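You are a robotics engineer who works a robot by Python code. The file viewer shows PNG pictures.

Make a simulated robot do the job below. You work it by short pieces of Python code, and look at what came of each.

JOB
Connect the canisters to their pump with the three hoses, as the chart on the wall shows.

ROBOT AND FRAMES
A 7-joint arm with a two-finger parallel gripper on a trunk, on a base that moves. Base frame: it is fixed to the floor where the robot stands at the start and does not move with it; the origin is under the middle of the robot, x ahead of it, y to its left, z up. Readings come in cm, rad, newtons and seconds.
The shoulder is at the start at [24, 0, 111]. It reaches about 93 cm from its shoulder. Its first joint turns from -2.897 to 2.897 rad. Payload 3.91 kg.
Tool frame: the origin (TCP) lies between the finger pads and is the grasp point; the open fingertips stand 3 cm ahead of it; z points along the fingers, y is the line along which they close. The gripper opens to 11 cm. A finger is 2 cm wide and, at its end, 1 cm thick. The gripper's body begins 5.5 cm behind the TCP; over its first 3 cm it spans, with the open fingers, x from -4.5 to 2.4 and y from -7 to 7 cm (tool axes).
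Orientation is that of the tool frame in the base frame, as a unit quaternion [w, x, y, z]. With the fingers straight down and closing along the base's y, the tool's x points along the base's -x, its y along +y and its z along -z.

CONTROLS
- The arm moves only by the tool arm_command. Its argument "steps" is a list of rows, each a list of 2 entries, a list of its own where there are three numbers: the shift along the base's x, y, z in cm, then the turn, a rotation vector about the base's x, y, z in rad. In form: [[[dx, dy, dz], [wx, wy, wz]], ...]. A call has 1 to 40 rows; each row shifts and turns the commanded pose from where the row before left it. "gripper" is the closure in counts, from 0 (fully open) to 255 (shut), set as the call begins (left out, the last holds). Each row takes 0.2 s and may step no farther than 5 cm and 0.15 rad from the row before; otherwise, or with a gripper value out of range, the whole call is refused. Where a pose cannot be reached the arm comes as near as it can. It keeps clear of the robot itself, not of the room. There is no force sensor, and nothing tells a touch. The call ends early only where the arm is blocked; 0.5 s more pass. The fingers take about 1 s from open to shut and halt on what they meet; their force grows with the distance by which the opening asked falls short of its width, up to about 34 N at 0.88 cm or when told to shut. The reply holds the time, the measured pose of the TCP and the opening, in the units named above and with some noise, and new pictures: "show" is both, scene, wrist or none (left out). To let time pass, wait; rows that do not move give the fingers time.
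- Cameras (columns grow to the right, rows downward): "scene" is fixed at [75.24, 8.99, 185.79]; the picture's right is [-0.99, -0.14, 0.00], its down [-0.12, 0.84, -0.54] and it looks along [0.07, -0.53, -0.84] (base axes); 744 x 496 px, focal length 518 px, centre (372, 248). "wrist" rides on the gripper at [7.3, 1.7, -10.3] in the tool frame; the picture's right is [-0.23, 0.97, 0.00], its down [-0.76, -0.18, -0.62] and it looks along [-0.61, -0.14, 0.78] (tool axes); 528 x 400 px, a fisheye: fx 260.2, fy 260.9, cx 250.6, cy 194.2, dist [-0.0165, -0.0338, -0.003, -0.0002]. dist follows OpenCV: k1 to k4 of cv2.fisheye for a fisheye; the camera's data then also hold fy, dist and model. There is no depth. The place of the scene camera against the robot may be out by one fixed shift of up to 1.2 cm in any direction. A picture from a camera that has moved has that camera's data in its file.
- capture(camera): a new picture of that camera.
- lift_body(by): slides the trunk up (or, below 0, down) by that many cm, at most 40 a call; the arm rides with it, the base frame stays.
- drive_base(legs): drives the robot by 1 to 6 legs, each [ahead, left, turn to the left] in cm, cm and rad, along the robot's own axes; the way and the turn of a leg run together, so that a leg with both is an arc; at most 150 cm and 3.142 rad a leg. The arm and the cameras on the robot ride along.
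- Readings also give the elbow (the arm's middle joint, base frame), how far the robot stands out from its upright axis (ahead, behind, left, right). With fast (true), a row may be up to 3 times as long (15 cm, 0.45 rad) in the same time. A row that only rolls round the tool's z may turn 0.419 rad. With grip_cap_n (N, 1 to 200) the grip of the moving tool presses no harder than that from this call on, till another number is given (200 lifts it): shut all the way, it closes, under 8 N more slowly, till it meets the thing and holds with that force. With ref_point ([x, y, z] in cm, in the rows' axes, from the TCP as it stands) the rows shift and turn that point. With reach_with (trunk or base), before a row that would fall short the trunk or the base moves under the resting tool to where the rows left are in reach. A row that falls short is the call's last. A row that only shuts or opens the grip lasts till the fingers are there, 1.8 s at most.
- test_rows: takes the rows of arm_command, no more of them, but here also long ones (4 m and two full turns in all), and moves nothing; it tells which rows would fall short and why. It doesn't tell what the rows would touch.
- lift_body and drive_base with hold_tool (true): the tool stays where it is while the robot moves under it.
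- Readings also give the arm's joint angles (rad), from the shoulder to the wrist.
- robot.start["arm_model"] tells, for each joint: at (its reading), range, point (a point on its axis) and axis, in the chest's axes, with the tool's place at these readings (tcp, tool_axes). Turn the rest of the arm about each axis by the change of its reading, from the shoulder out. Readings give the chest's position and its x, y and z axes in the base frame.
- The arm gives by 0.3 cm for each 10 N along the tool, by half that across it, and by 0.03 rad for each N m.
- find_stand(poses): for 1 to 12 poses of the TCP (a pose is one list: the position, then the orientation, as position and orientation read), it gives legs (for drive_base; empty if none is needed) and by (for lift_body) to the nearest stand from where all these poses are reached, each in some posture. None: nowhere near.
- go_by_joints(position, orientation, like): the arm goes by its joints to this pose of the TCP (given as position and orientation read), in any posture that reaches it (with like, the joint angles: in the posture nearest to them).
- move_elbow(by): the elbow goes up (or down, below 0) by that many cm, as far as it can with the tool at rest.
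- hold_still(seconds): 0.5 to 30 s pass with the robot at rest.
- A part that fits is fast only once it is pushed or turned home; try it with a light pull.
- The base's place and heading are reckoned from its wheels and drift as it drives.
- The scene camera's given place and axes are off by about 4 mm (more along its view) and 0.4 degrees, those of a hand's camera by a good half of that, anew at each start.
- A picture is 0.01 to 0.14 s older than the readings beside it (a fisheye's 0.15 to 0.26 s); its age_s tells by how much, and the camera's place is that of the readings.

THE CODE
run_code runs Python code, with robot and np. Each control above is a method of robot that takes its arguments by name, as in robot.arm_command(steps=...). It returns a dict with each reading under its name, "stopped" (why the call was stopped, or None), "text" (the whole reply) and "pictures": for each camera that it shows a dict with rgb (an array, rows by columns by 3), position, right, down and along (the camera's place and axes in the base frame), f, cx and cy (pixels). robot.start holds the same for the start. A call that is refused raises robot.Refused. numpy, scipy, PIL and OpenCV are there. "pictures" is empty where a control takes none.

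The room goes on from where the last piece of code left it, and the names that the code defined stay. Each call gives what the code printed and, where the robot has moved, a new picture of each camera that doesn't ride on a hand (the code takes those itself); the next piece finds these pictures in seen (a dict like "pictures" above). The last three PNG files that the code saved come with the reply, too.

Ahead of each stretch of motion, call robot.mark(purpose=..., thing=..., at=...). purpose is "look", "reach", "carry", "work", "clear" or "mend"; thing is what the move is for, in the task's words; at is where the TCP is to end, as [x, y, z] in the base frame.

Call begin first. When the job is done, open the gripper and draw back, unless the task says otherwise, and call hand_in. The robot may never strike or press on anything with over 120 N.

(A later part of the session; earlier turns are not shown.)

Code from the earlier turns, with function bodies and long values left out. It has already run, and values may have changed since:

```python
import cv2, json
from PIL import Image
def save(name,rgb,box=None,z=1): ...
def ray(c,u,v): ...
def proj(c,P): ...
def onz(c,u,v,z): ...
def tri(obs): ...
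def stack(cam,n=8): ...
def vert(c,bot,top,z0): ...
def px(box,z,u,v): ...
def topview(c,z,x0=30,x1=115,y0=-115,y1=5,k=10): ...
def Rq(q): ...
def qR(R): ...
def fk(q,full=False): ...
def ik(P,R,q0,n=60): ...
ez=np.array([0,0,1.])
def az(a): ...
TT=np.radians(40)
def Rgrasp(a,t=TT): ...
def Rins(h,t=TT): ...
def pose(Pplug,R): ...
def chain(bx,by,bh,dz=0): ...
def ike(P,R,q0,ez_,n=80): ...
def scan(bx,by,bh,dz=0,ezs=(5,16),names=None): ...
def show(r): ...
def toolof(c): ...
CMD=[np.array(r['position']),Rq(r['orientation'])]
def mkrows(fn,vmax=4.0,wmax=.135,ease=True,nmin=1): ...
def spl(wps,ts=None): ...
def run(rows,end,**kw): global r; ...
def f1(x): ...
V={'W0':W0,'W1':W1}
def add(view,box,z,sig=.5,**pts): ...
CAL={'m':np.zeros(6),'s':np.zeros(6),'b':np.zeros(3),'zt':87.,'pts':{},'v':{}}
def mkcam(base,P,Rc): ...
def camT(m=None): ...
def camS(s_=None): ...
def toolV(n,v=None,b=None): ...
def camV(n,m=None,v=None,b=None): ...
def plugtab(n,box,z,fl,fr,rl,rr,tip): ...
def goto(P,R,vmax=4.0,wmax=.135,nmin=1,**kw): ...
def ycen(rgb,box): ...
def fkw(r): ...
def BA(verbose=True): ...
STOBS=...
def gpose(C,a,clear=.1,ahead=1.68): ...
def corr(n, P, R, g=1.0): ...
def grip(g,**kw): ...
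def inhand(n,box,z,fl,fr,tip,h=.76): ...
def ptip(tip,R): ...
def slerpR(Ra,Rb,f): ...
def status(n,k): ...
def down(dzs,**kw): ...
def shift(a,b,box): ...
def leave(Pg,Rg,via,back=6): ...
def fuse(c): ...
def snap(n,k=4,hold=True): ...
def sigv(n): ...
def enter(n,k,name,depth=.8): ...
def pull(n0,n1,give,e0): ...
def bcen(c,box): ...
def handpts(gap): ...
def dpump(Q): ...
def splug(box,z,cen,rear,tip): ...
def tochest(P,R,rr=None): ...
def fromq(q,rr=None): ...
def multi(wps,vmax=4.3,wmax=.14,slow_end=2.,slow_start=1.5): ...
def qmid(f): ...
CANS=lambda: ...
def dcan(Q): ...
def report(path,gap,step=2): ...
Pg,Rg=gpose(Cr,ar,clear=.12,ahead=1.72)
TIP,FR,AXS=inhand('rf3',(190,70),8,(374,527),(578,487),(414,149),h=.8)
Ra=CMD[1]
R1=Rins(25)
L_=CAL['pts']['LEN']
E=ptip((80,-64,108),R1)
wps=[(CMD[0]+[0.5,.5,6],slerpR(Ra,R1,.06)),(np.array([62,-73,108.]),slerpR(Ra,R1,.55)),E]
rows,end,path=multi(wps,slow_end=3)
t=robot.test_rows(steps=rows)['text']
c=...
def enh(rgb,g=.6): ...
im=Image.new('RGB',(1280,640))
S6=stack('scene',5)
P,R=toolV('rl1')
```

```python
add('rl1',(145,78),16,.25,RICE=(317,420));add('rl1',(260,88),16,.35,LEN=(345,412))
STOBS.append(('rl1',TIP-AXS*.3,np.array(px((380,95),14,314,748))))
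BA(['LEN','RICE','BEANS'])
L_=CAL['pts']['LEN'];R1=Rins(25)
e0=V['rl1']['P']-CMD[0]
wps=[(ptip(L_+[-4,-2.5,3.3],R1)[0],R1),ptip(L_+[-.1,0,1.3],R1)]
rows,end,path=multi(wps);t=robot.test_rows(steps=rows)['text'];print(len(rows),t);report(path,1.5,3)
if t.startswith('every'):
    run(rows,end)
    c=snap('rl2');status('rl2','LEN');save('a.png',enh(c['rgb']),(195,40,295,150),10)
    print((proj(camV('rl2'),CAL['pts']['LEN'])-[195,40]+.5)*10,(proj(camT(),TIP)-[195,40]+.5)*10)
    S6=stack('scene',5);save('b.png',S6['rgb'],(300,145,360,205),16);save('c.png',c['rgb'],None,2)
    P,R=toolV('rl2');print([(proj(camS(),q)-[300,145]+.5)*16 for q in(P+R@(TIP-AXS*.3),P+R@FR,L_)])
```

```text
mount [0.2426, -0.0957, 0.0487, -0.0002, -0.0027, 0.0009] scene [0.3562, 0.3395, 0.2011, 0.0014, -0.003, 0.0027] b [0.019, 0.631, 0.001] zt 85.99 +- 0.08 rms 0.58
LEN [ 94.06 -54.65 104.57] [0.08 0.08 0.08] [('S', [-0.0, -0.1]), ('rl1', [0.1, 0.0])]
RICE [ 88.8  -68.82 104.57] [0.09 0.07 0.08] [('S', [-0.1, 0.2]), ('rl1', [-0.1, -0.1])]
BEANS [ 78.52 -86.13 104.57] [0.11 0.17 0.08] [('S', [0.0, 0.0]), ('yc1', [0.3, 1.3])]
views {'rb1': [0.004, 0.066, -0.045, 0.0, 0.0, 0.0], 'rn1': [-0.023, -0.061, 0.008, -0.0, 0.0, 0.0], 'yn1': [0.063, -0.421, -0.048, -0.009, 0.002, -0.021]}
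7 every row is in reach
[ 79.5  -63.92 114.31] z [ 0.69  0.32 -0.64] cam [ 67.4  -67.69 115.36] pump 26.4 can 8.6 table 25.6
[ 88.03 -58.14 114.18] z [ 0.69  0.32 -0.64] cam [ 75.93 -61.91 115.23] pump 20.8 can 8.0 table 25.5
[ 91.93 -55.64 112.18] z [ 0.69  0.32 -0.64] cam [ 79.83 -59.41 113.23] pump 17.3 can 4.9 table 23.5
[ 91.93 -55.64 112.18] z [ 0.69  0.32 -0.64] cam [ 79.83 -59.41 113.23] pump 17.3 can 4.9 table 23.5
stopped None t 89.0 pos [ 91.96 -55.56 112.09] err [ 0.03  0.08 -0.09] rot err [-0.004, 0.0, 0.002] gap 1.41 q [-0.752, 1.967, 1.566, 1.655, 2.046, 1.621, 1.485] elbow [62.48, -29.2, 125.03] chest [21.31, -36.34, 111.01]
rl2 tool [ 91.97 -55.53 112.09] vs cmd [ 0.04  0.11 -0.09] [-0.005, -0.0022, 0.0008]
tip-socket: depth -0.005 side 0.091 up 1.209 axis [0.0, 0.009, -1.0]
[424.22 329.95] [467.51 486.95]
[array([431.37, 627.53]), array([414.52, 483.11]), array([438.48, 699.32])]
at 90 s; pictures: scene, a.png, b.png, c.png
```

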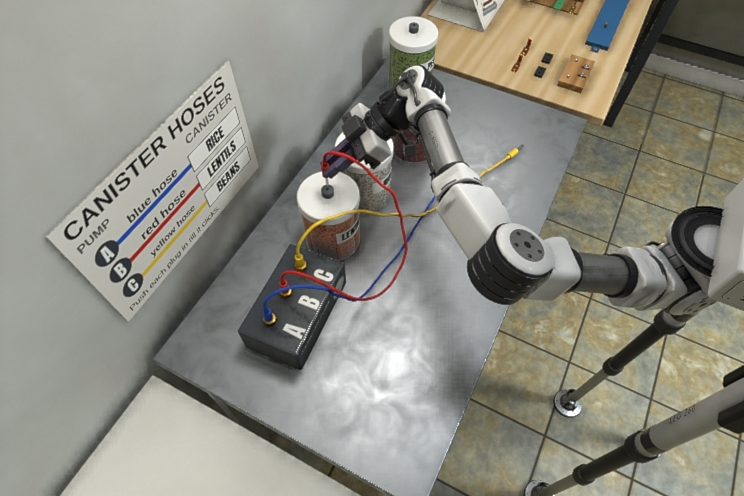

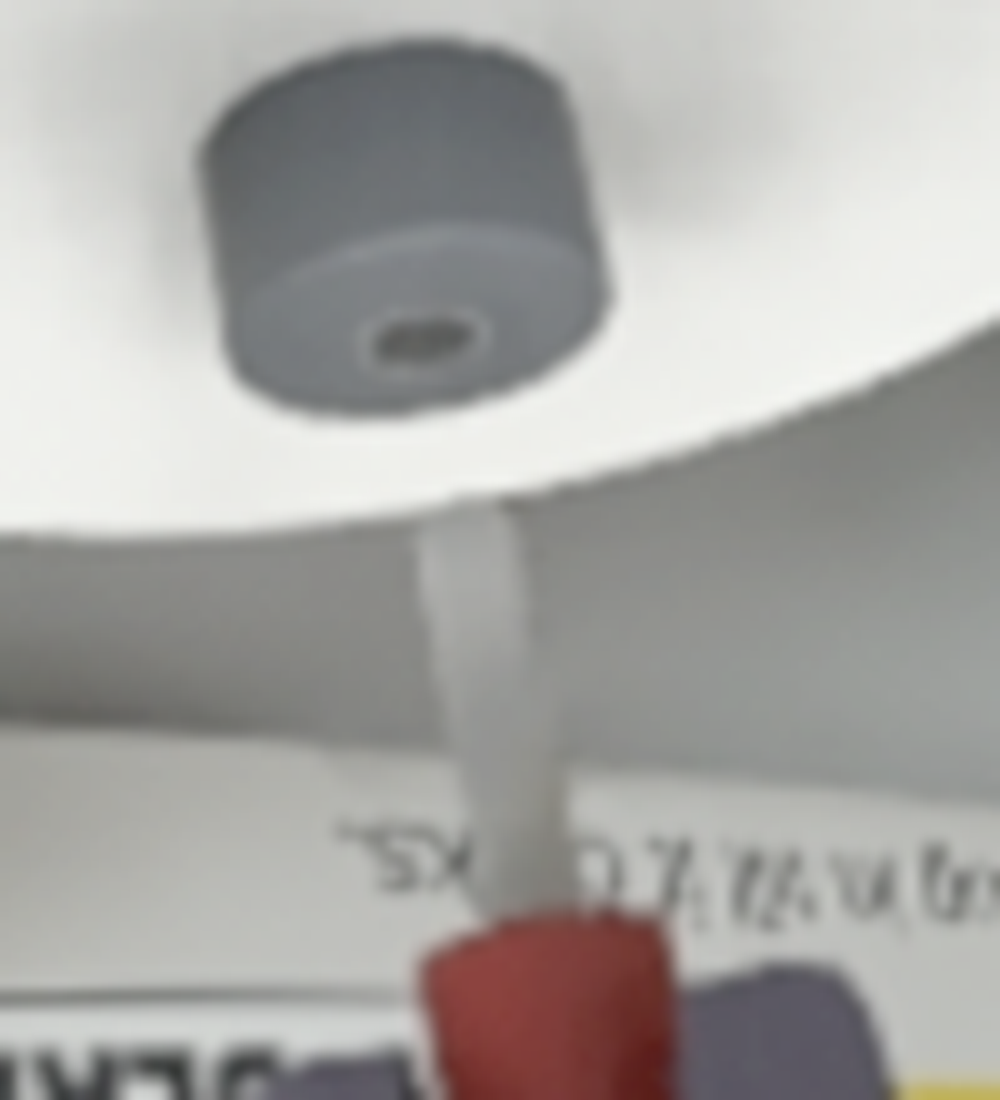

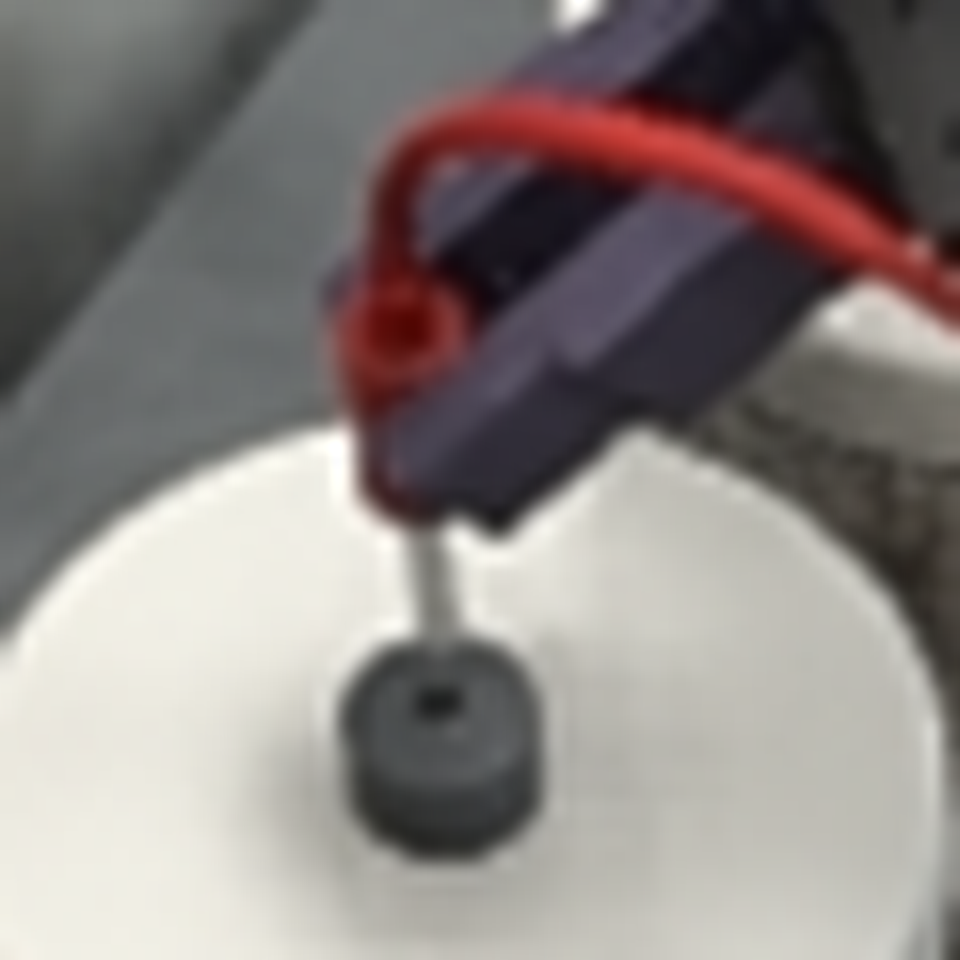

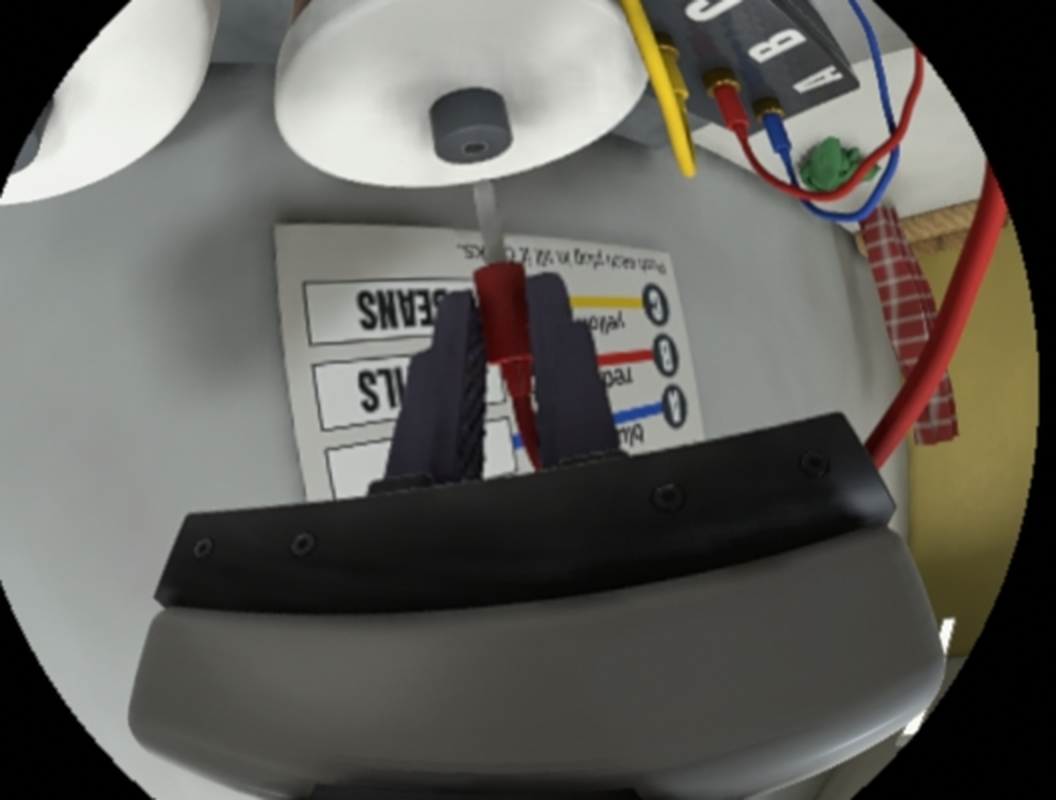

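```python
add('rl2',(195,40),10,.2,LEN=(423,341));add('S',(300,145),16,.3,LEN=(437,701))
for i in range(3): STOBS.append(('rl2',TIP-AXS*1.15,np.array(px((300,145),16,432,582))))
BA(['LEN'])
d=status('rl2','LEN')
P,R=toolV('rl2');print([(proj(camS(),q)-[300,145]+.5)*16 for q in(P+R@(TIP-AXS*1.15),CAL['pts']['LEN'])])
robot.mark(purpose='work',thing='red hose plug into the LENTILS socket',at=(CMD[0]-ez*4.2).round(1).tolist())
e0,give=enter('rl2','LEN','rl3');save('a.png',enh(V['rl3']['rgb']),(205,65,295,165),7)
if give<.25:
    down([.5,.6,.6,.5,.4,.35,.25])
    c=snap('rl4');status('rl4','LEN');give=(c['P']-CMD[0]-e0)[2];print('give',give);save('b.png',enh(c['rgb']),(205,90,305,200),10)
```

```text
mount [0.2502, -0.0889, 0.0497, -0.0001, -0.0031, 0.001] scene [0.4166, 0.3465, 0.2195, 0.0014, -0.0024, 0.0029] b [0.007, 0.613, 0.001] zt 86.00 +- 0.07 rms 0.57
LEN [ 94.1  -54.63 104.59] [0.06 0.05 0.06] [('S', [-0.1, -0.2]), ('rl1', [0.1, 0.1]), ('rl2', [0.0, -0.0]), ('S', [-0.0, -0.1])]
views {'rb1': [0.009, 0.068, -0.045, 0.0, 0.0, 0.0], 'rn1': [-0.022, -0.063, 0.008, -0.0, 0.0, 0.0], 'yn1': [0.066, -0.42, -0.047, -0.009, 0.002, -0.021]}
tip-socket: depth -0.078 side 0.113 up 1.171 axis [-0.0, 0.009, -1.0]
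[array([430.98, 584.52]), array([436.87, 699.07])]
tip-socket: depth -0.078 side 0.113 up 1.171 axis [-0.0, 0.009, -1.0]
stopped None t 91.5 pos [ 92.04 -55.5  110.22] err [-0.01  0.21  0.01] rot err [-0.003, 0.001, 0.003] gap 1.41 q [-0.745, 1.946, 1.595, 1.665, 2.066, 1.611, 1.459] elbow [62.66, -29.36, 124.16] chest [21.31, -36.32, 111.0]
rl3 tool [ 92.09 -55.57 110.18] vs cmd [ 0.04  0.14 -0.02] [-0.0008, -0.0001, 0.0032]
tip-socket: depth 0.033 side 0.048 up -0.715 axis [-0.002, 0.013, -1.0]
give 0.08490187888733658
stopped None t 93.5 pos [ 91.94 -55.54 107.72] err [-0.11  0.17  0.71] rot err [0.006, -0.012, 0.006] gap 1.41 q [-0.74, 1.92, 1.637, 1.689, 2.107, 1.597, 1.415] elbow [63.13, -29.35, 123.06] chest [21.24, -36.2, 111.04]
rl4 tool [ 91.97 -55.62 107.72] vs cmd [-0.08  0.09  0.71] [0.0043, -0.0145, 0.0053]
tip-socket: depth 0.002 side 0.053 up -3.143 axis [0.012, 0.019, -1.0]
give 0.8213537313907011
at 94 s; pictures: scene, a.png, b.png
```

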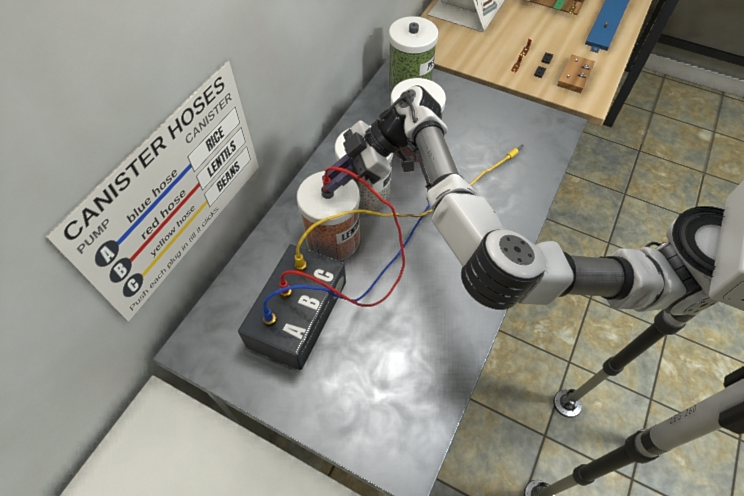

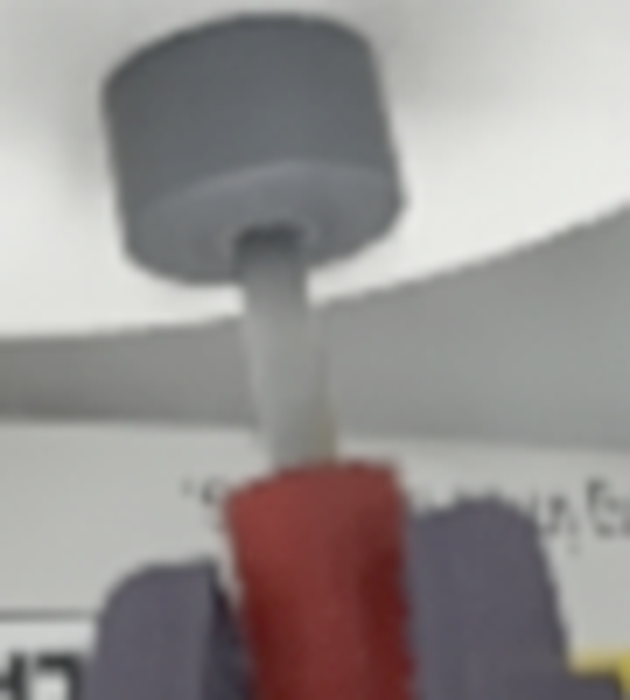

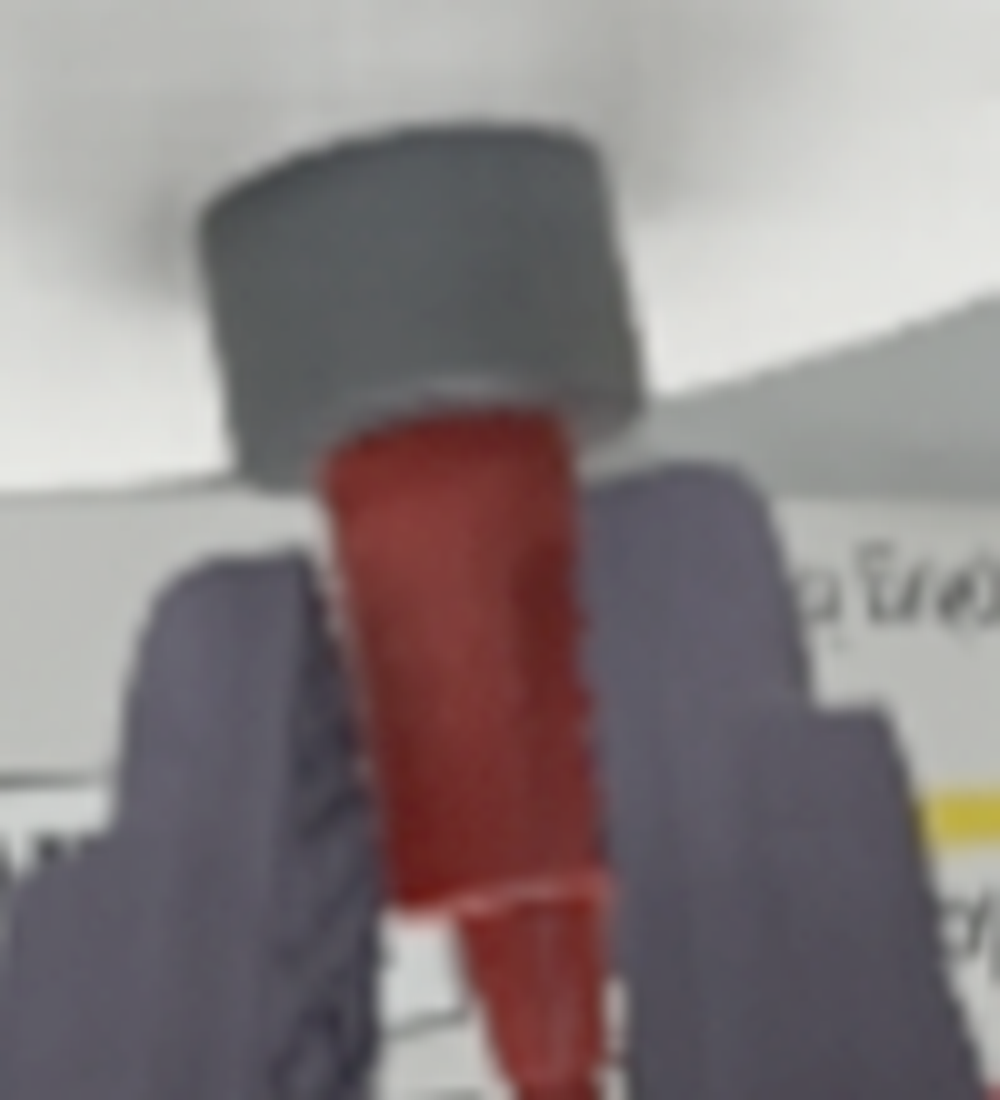

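```python
def pull(n0,n1,give,e0,amt=.22):
    down([-give*.55,-give*.45,-amt])
    c=snap(n1);print('pull give',(c['P']-CMD[0]-e0)[2],'socket shift px',shift(V[n0],c,(220,98,275,126)),'plug shift',shift(V[n0],c,(240,170,270,198)))
    return c
c=pull('rl4','rl5',.8,e0);save('a.png',enh(c['rgb']),(205,90,305,200),7)
S7=stack('scene',4);save('b.png',S7['rgb'],(250,70,550,340),4)
```

```text
stopped None t 94.9 pos [ 92.07 -55.53 107.71] err [ 0.02  0.18 -0.32] rot err [-0.004, 0.003, 0.0] gap 1.41 q [-0.745, 1.923, 1.63, 1.686, 2.089, 1.593, 1.426] elbow [62.99, -29.11, 123.36] chest [21.35, -36.36, 111.04]
rl5 tool [ 92.04 -55.58 107.68] vs cmd [-0.    0.14 -0.35] [-0.0043, 0.0046, 0.0003]
pull give -0.23644740328875002 socket shift px (array([-0.19, -0.48], dtype=float32), 1.0) plug shift (array([0.04, 0.45], dtype=float32), 0.97)
at 95 s; pictures: scene, a.png, b.png
```

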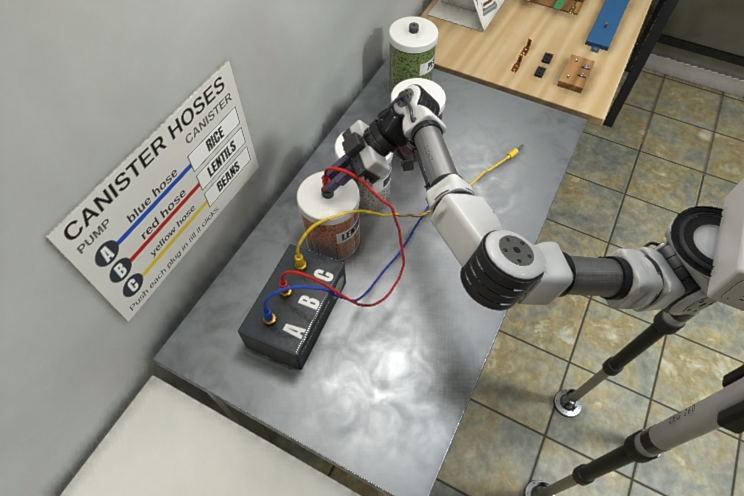

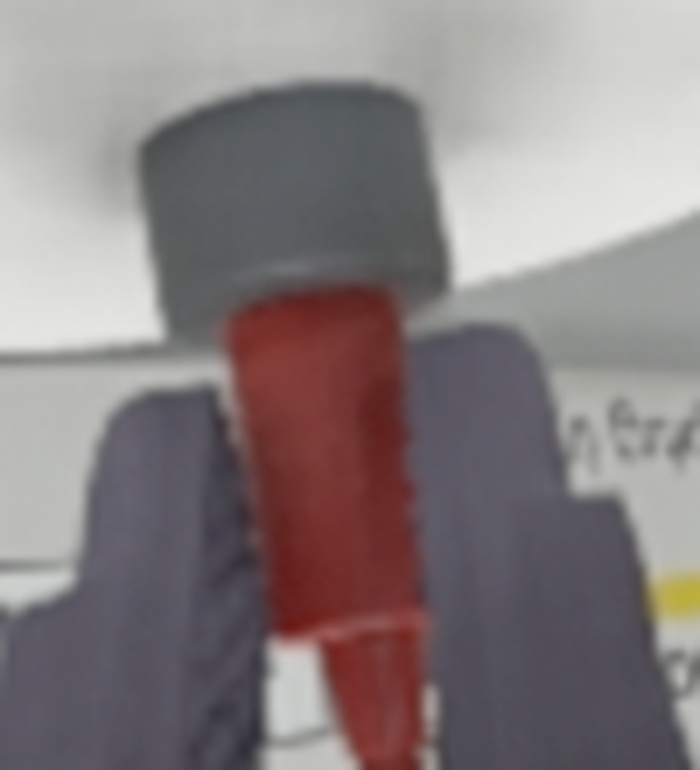

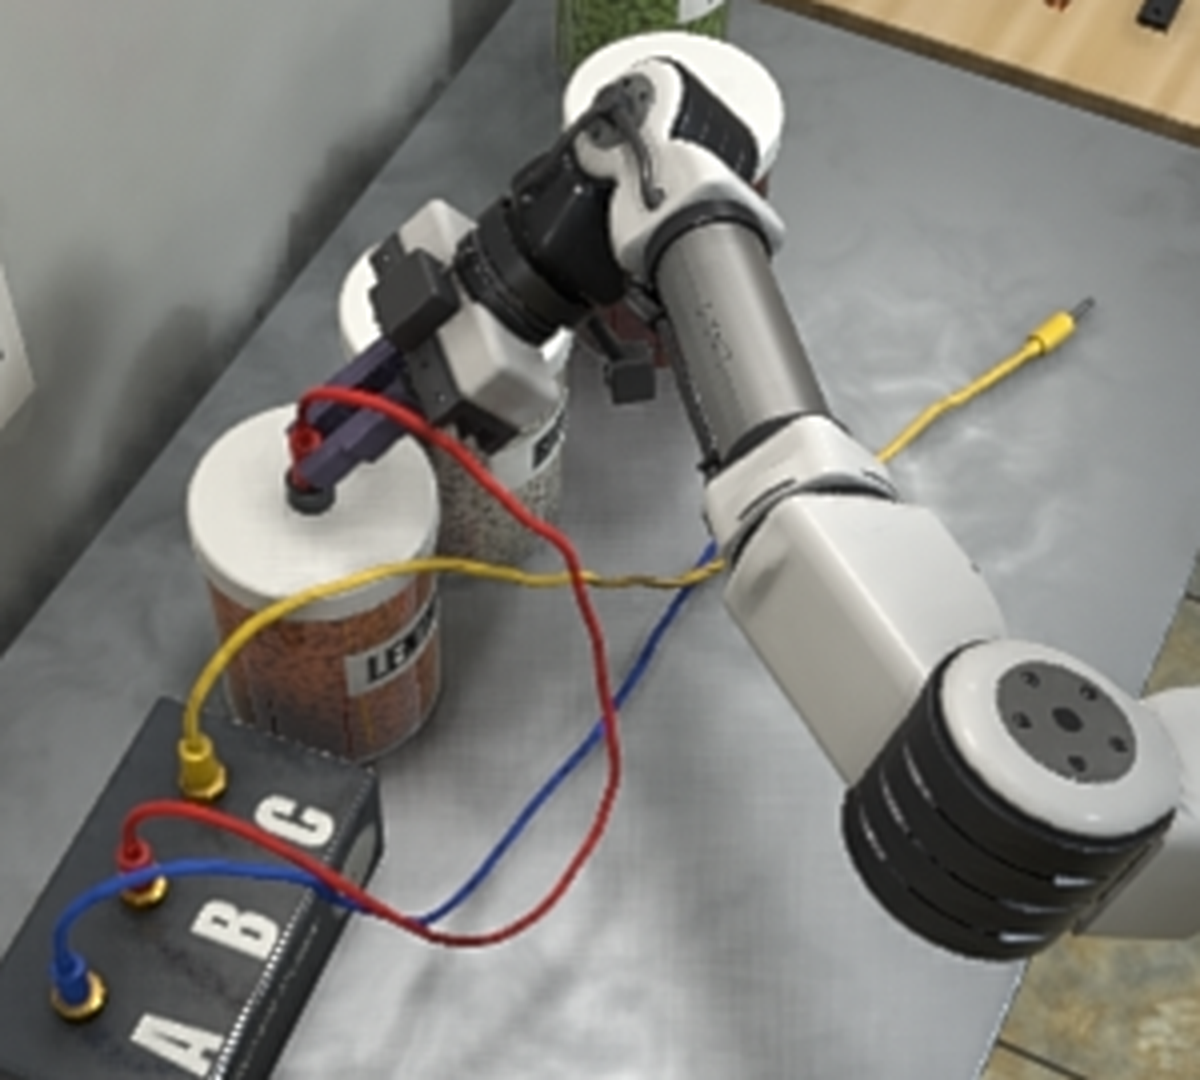

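```python
Cb,ab=splug((420,130),9,(227,438),(205,478),(275,328))
Pg,Rg=gpose(Cb,ab,clear=.12,ahead=1.72);Ph=Pg+ez*3.5
P0,R0=CMD
wps=[(P0-R0[:,2]*6,R0),(np.array([78,-64,111.5]),slerpR(R0,Rg,.35)),(np.array([71,-72,104]),slerpR(R0,Rg,.8)),(Ph,Rg)]
rows,end,path=multi(wps,slow_end=3);t=robot.test_rows(steps=rows)['text'];print(len(rows),t);report(path+[(Pg,Rg)],4,2)
clr=min(dcan(P+handpts(4)@R.T) for P,R in path[2:]);print(clr)
if t.startswith('every') and clr>2:
    robot.mark(purpose='clear',thing='red hose plug in the LENTILS socket',at=wps[0][0].round(1).tolist())
    grip(162)
    robot.mark(purpose='reach',thing='blue hose, canister end',at=Pg.round(1).tolist())
    run(rows,end)
    c=snap('bf1');save('a.png',c['rgb'],(200,80,330,210),8);save('b.png',c['rgb'],None,2)
```

```text
[ 69.74 -75.78  86.8 ] -105.47123434078989 4.315075820416789
17 every row is in reach
[ 90.9  -56.21 109.38] z [ 0.69  0.32 -0.64] cam [ 78.8  -59.98 110.43] pump 14.8 can 2.5 table 20.7
[ 85.41 -59.02 111.86] z [ 0.67  0.31 -0.68] cam [ 73.42 -62.99 113.44] pump 19.3 can 6.1 table 23.0
[ 81.26 -61.55 111.73] z [ 0.52  0.23 -0.83] cam [ 70.21 -66.17 116.02] pump 22.0 can 5.9 table 22.4
[ 78.17 -63.85 111.52] z [ 0.35  0.11 -0.93] cam [ 68.52 -68.49 118.38] pump 24.8 can 6.1 table 21.9
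[ 75.04 -66.85 110.33] z [ 0.2  -0.05 -0.98] cam [ 67.15 -70.87 119.46] pump 28.5 can 6.2 table 20.8
[ 72.51 -69.72 107.66] z [ 0.05 -0.22 -0.97] cam [ 66.62 -72.54 118.58] pump 31.2 can 7.2 table 18.1
[ 70.95 -72.12 103.72] z [-0.07 -0.4  -0.91] cam [ 67.14 -73.24 115.8 ] pump 30.1 can 5.7 table 14.3
[ 70.3  -73.61  96.75] z [-0.15 -0.55 -0.82] cam [ 68.2  -73.   109.29] pump 25.7 can 4.7 table 7.6
[ 70.2  -74.12  92.56] z [-0.17 -0.62 -0.77] cam [ 68.84 -72.66 105.12] pump 21.9 can 4.3 table 3.6
[ 70.2  -74.12  89.06] z [-0.17 -0.62 -0.77] cam [ 68.84 -72.66 101.62] pump 20.4 can 4.3 table 0.1
4.25255276610708
stopped None t 96.2 pos [ 91.88 -55.56 108.12] err [-0.17  0.15  0.09] rot err [-0.004, -0.002, 0.002] gap 4.0 q [-0.747, 1.925, 1.627, 1.689, 2.091, 1.593, 1.424] elbow [63.21, -29.04, 123.21] chest [21.33, -36.36, 111.07]
stopped None t 100.1 pos [ 70.1  -74.18  92.49] err [-0.1  -0.06 -0.07] rot err [-0.005, 0.001, 0.001] gap 4.0 q [-0.784, 1.251, 1.407, 1.88, 1.513, 1.189, 0.496] elbow [63.25, -27.86, 100.08] chest [21.32, -36.35, 111.03]
bf1 tool [ 70.13 -74.22  92.47] vs cmd [-0.06 -0.1  -0.09] [-0.0034, -0.0018, 0.0013]
at 101 s; pictures: scene, a.png, b.png
```

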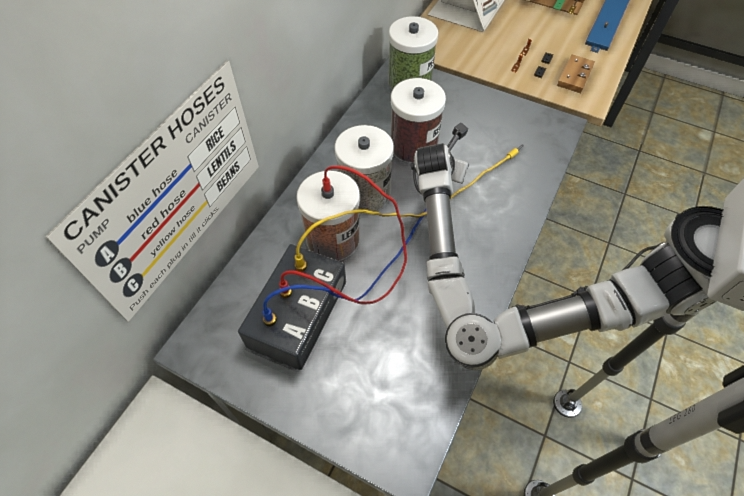

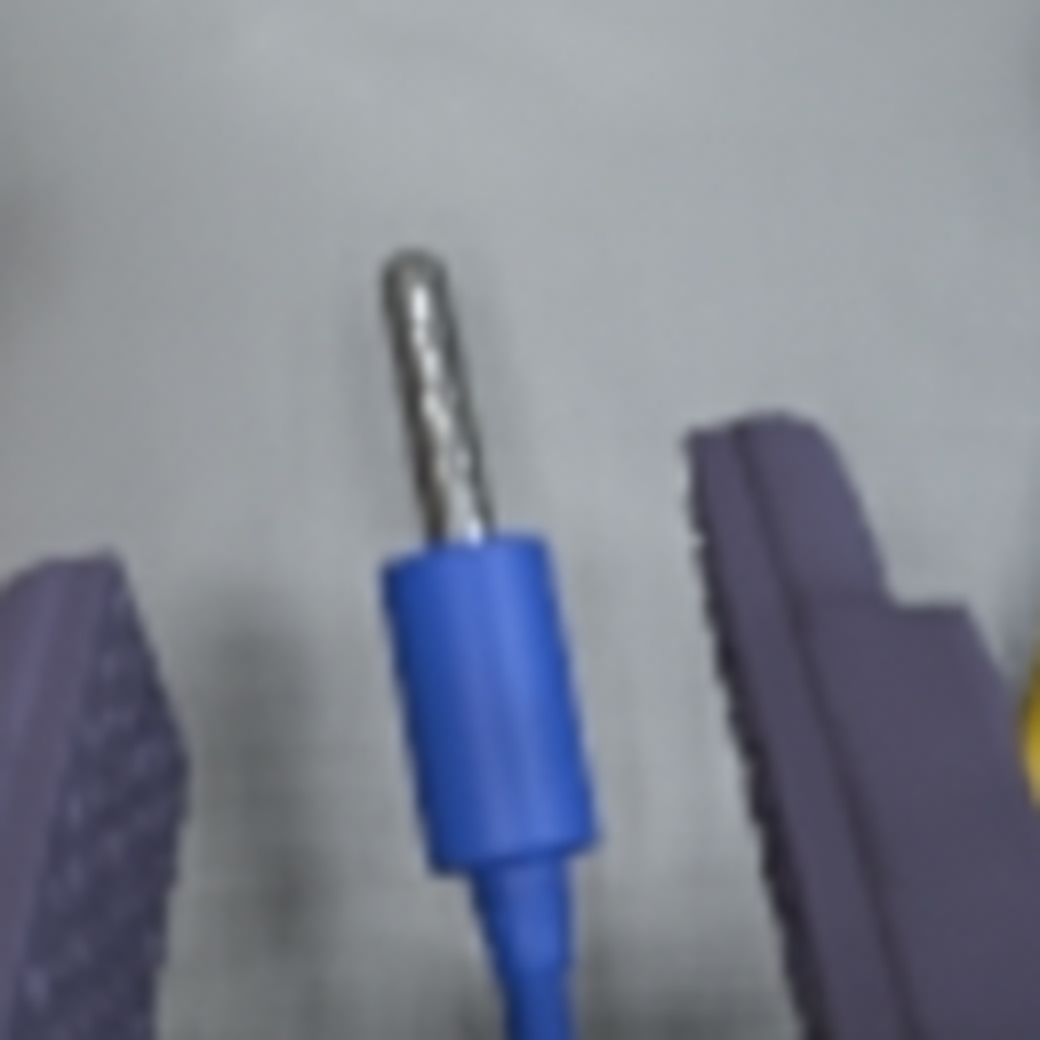

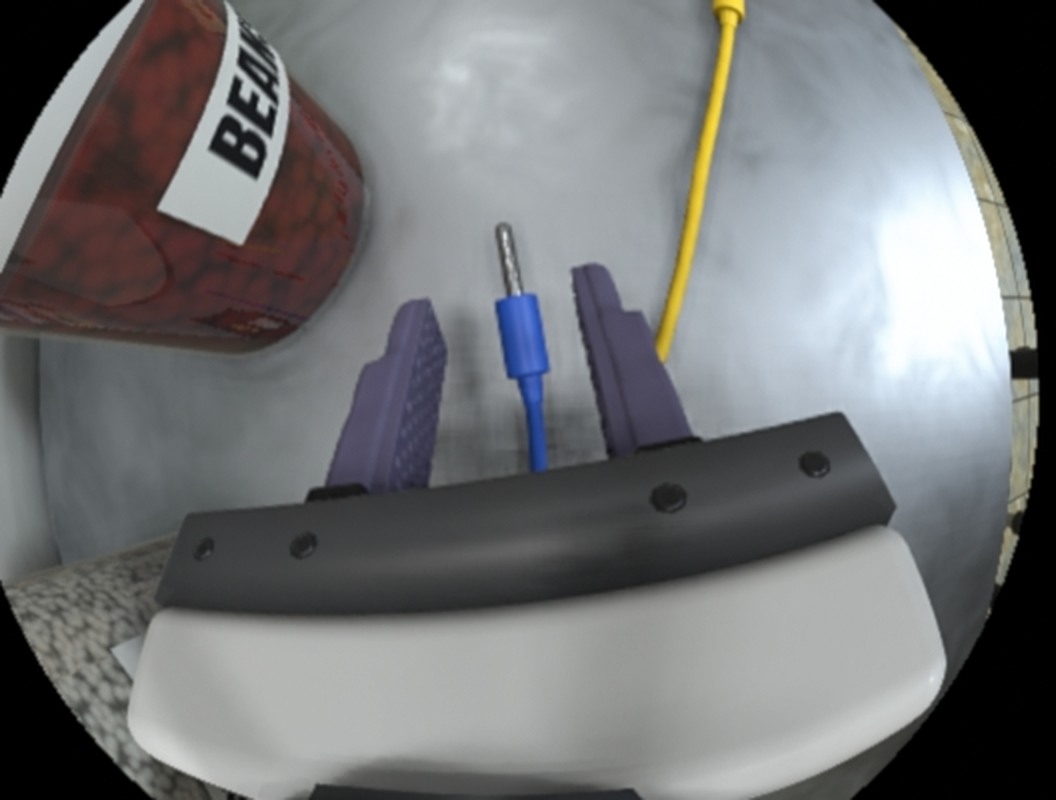

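```python
Cb,ab=plugtab('bf1',(200,80),8,(381,570),(549,534),(432,875),(601,843),(408,249))
Pg,Rg=gpose(Cb,ab,clear=.08,ahead=1.72)
goto(Pg+[.03,.05,.05],Rg,vmax=1.5)
c=snap('bf2');print(c['P']-Pg);save('a.png',c['rgb'],(190,70,330,220),5)
if abs(c['P'][2]-Pg[2])<.17:
    grip(255)
    c=snap('bf3',hold=False);save('b.png',c['rgb'],(190,70,330,220),8)
```

```text
centre [ 69.7  -75.77  86.7 ] az -105.8 (body -106.2) len 2.82 pin 2.98 dia 1.56 1.54
stopped None t 101.8 pos [ 69.96 -74.04  89.09] err [-0.24  0.02  0.02] rot err [-0.004, -0.0, 0.008] gap 4.0 q [-0.799, 1.206, 1.463, 1.873, 1.557, 1.154, 0.527] elbow [62.66, -27.31, 98.58] chest [21.32, -36.36, 111.02]
bf2 tool [ 70.06 -74.11  89.09] vs cmd [-0.14 -0.05  0.02] [-0.0041, -0.0013, 0.0081]
[-0.11  0.    0.07]
stopped None t 103.0 pos [ 70.12 -74.05  89.02] err [-0.08  0.01 -0.05] rot err [-0.005, -0.0, 0.001] gap 1.41 q [-0.798, 1.208, 1.461, 1.868, 1.548, 1.159, 0.541] elbow [62.33, -27.41, 98.56] chest [21.32, -36.36, 111.02]
bf3 tool [ 70.13 -74.14  89.12] vs cmd [-0.06 -0.08  0.06] [-0.004, -0.0013, -0.0006]
at 103 s; pictures: scene, a.png, b.png
```

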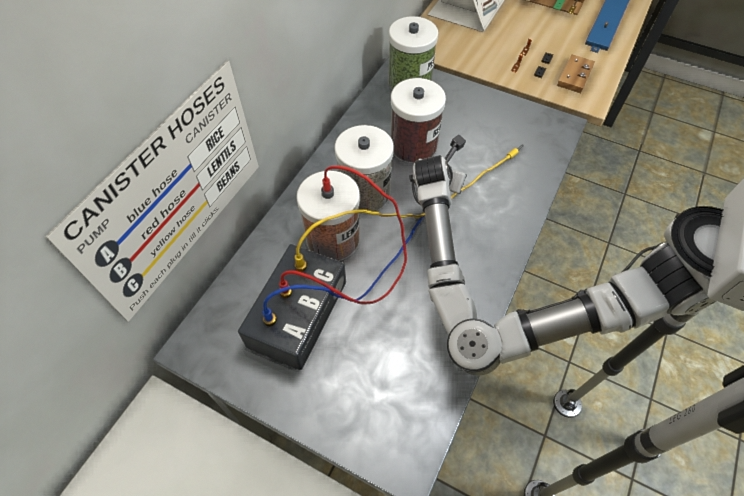

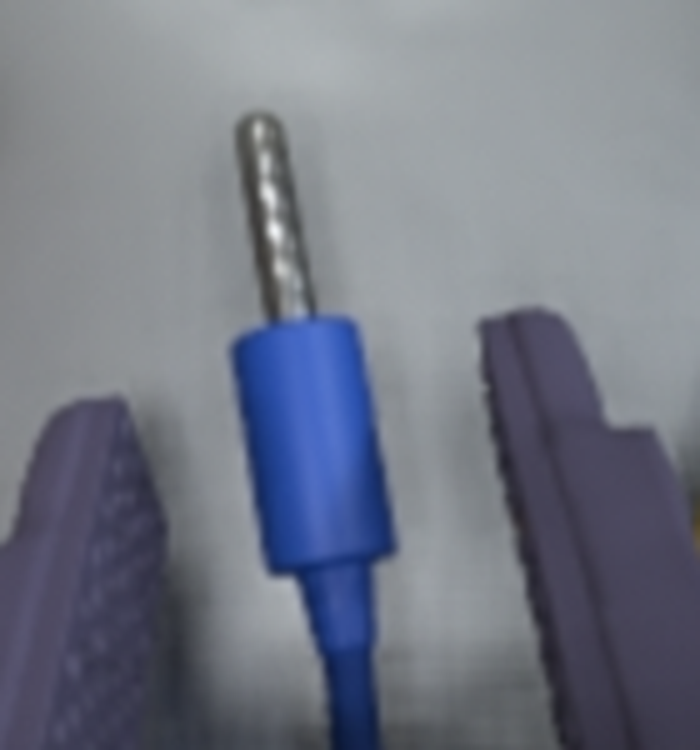

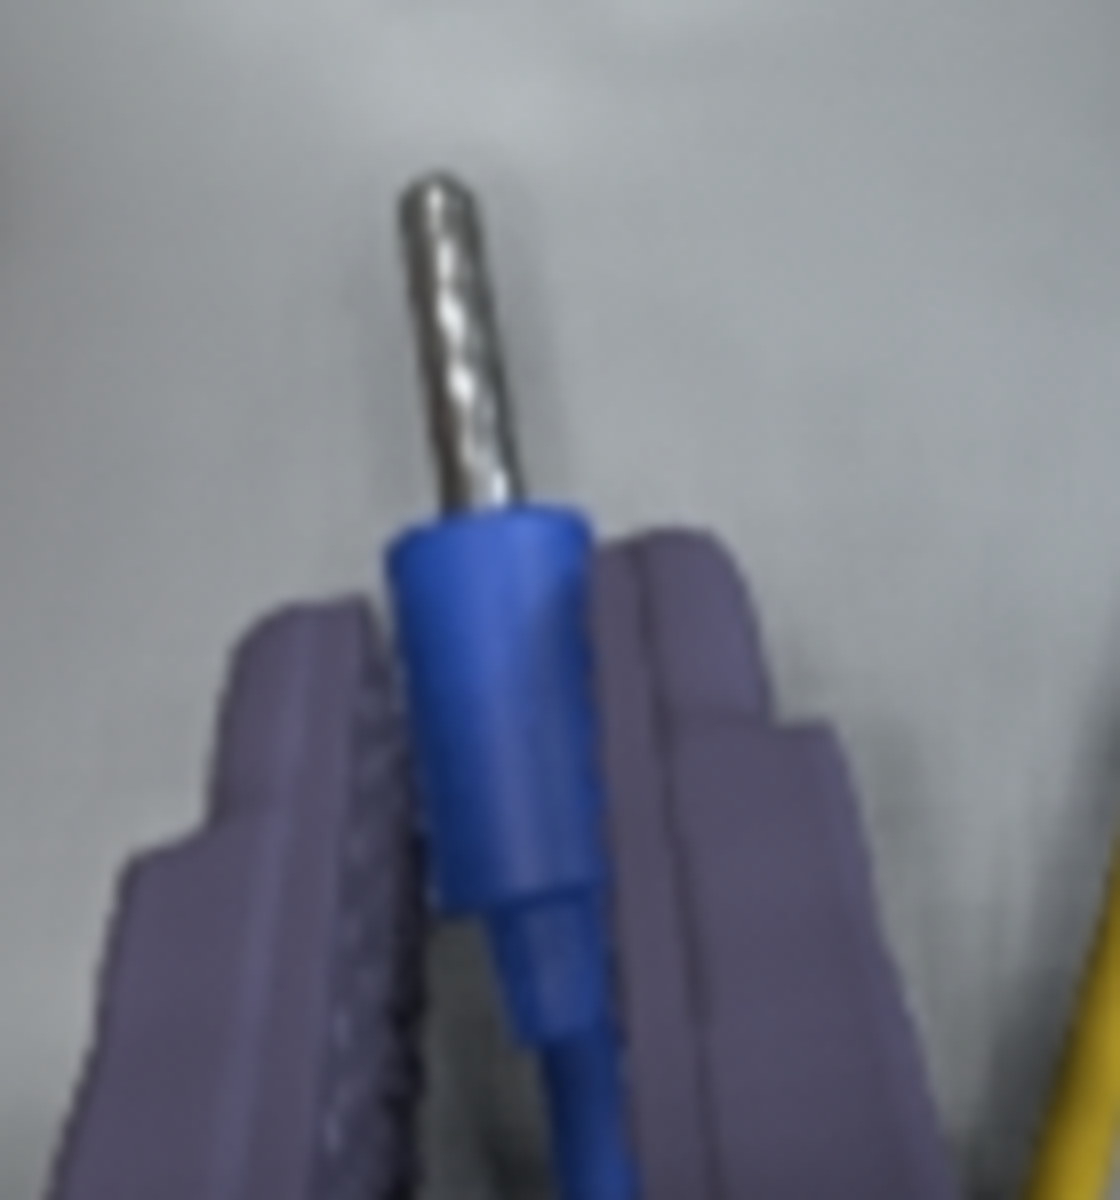

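```python
TIP,FR,AXS=inhand('bf3',(190,70),8,(385,553),(592,514),(433,170),h=.8)
Ra=CMD[1];R1=Rins(22);E=ptip((79,-71,108),R1)
wps=[(CMD[0]+[-.3,1,6],slerpR(Ra,R1,.06)),(np.array([70,-71.5,108.]),slerpR(Ra,R1,.55)),E]
rows,end,path=multi(wps,slow_end=3,vmax=3.5);t=robot.test_rows(steps=rows)['text'];print(len(rows),t);report(path,1.5,3)
print('tip clearance',min(dcan((P+R@TIP)[None]) for P,R in path))
t2=robot.test_rows(steps=rows+[[(ptip(CAL['pts']['RICE']+ez*2,R1)[0]-E[0]).tolist(),[0,0,0]],[[0,0,-6],[0,0,0]]])['text'];print(t2)
if t.startswith('every') and t2.startswith('every'):
    robot.mark(purpose='carry',thing='blue hose to the RICE canister',at=ptip(CAL['pts']['RICE']+ez*1,R1)[0].round(1).tolist())
    run(rows,end)
    c=snap('br1');save('a.png',c['rgb'],None,2);save('b.png',enh(c['rgb']),(190,50,330,220),7)
    print([proj(camV('br1'),CAL['pts'][k]) for k in('LEN','RICE','BEANS')])
```

```text
tip [3.19 0.16 5.74] front [0.88 0.06 3.79] axis [0.76 0.03 0.65] pin 3.0290585965204806 dia 1.578712126173961
15 every row is in reach
[ 70.09 -73.76  90.84] z [-0.17 -0.6  -0.78] cam [ 68.57 -72.48 103.4 ] pump 21.2 can 4.8 table 1.9
[ 69.9  -72.4   99.72] z [-0.08 -0.43 -0.9 ] cam [ 66.27 -73.2  111.89] pump 29.0 can 6.2 table 10.4
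[ 69.95 -71.67 105.13] z [ 0.1  -0.17 -0.98] cam [ 63.21 -74.74 115.47] pump 32.9 can 8.0 table 15.8
[ 70.34 -71.51 109.41] z [ 0.33  0.06 -0.94] cam [ 60.82 -75.69 116.73] pump 33.8 can 8.9 table 20.0
[ 73.79 -71.69 112.75] z [ 0.57  0.23 -0.79] cam [ 62.25 -75.66 116.34] pump 33.3 can 9.8 table 23.6
[ 76.88 -72.03 114.14] z [ 0.71  0.29 -0.64] cam [ 64.6  -75.16 115.19] pump 33.2 can 9.2 table 25.4
tip clearance 5.724517403091578
every row is in reach
stopped None t 106.6 pos [ 76.67 -71.98 114.25] err [-0.21  0.05  0.11] rot err [-0.006, 0.001, -0.0] gap 1.42 q [-0.379, 2.124, 1.607, 1.733, 1.824, 1.831, 1.176] elbow [61.44, -41.38, 129.22] chest [21.17, -36.42, 111.02]
br1 tool [ 76.7  -72.03 114.15] vs cmd [-0.18 -0.    0.02] [-0.0053, -0.0011, 0.0006]
[array([329.92, 114.32]), array([239.02, 102.84]), array([33.23, 88.3 ])]
at 107 s; pictures: scene, a.png, b.png
```

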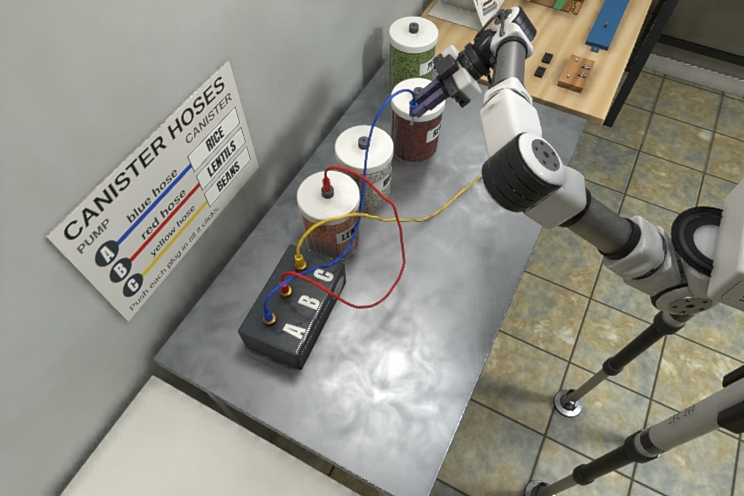

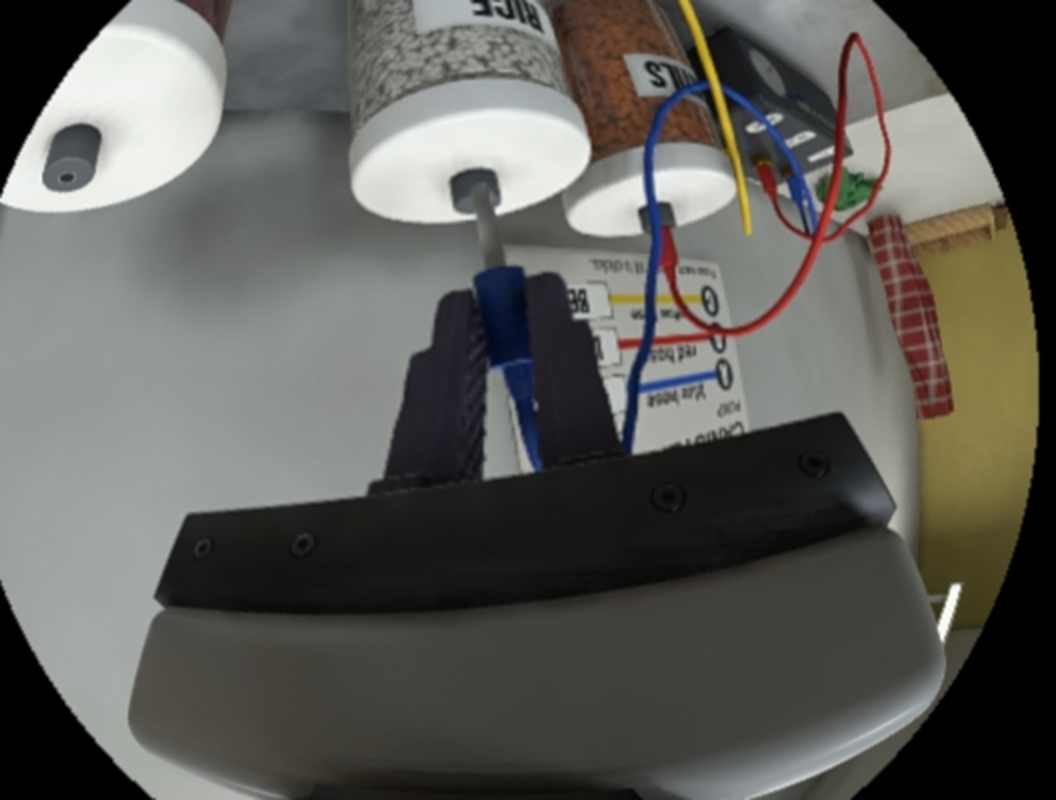

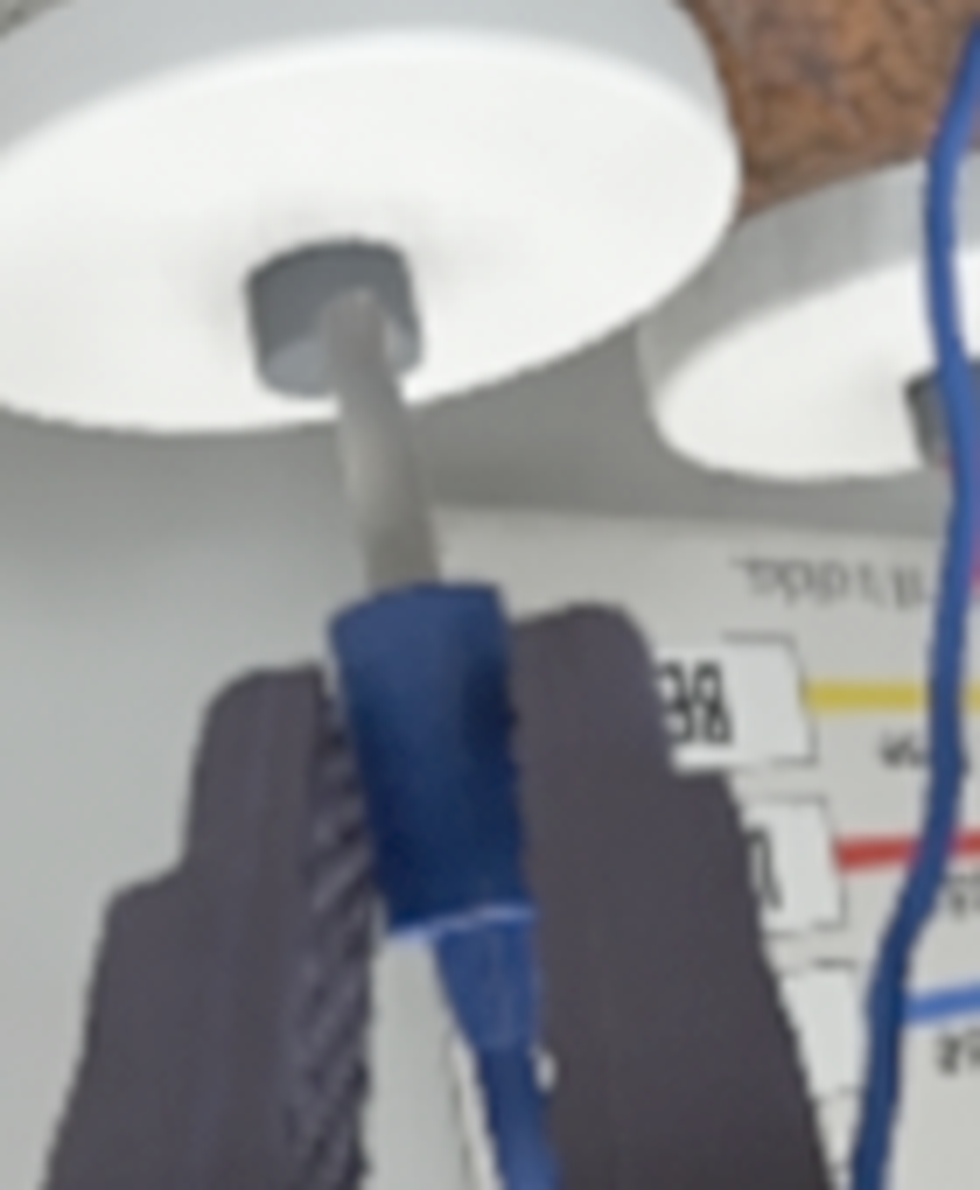

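```python
def retip(box,z,fl,fr,tip):
    ct=camT();n=np.array([-np.sin(TT),0,np.cos(TT)])
    def on(u,ref):
        o,d=ray(ct,*px(box,z,*u));return o+d*((ref-o)@n)/(d@n)
    T=on(tip,TIP);F=(on(fl,FR)+on(fr,FR))/2;ax=(T-F)/np.linalg.norm(T-F);print(T,F,ax.round(3).tolist(),np.linalg.norm(T-F));return T,F,ax
TIP,FR,AXS=retip((190,50),7,(328,624),(503,587),(352,286))
save('a.png',enh(c['rgb']),(12,58,57,103),16)
S8=stack('scene',5);im=np.array(Image.fromarray(S8['rgb']).crop((390,80,440,135)).resize((900,990),Image.BICUBIC))
P,R=toolV('br1')
for q in(TIP-AXS*.3,FR,FR-AXS*2.8):
    u=(proj(camS(),P+R@q)-[390,80]+.5)*18;print(u);cv2.circle(im,(int(u[0]),int(u[1])),4,(0,255,0),-1)
save('b.png',im)
```

```text
[ 3.26 -0.07  5.8 ] [ 0.9  -0.04  3.81] [0.764, -0.011, 0.645] 3.082910864970027
[394.55 795.41]
[411.28 617.88]
[428.89 431.08]
at 107 s; pictures: a.png, b.png
```

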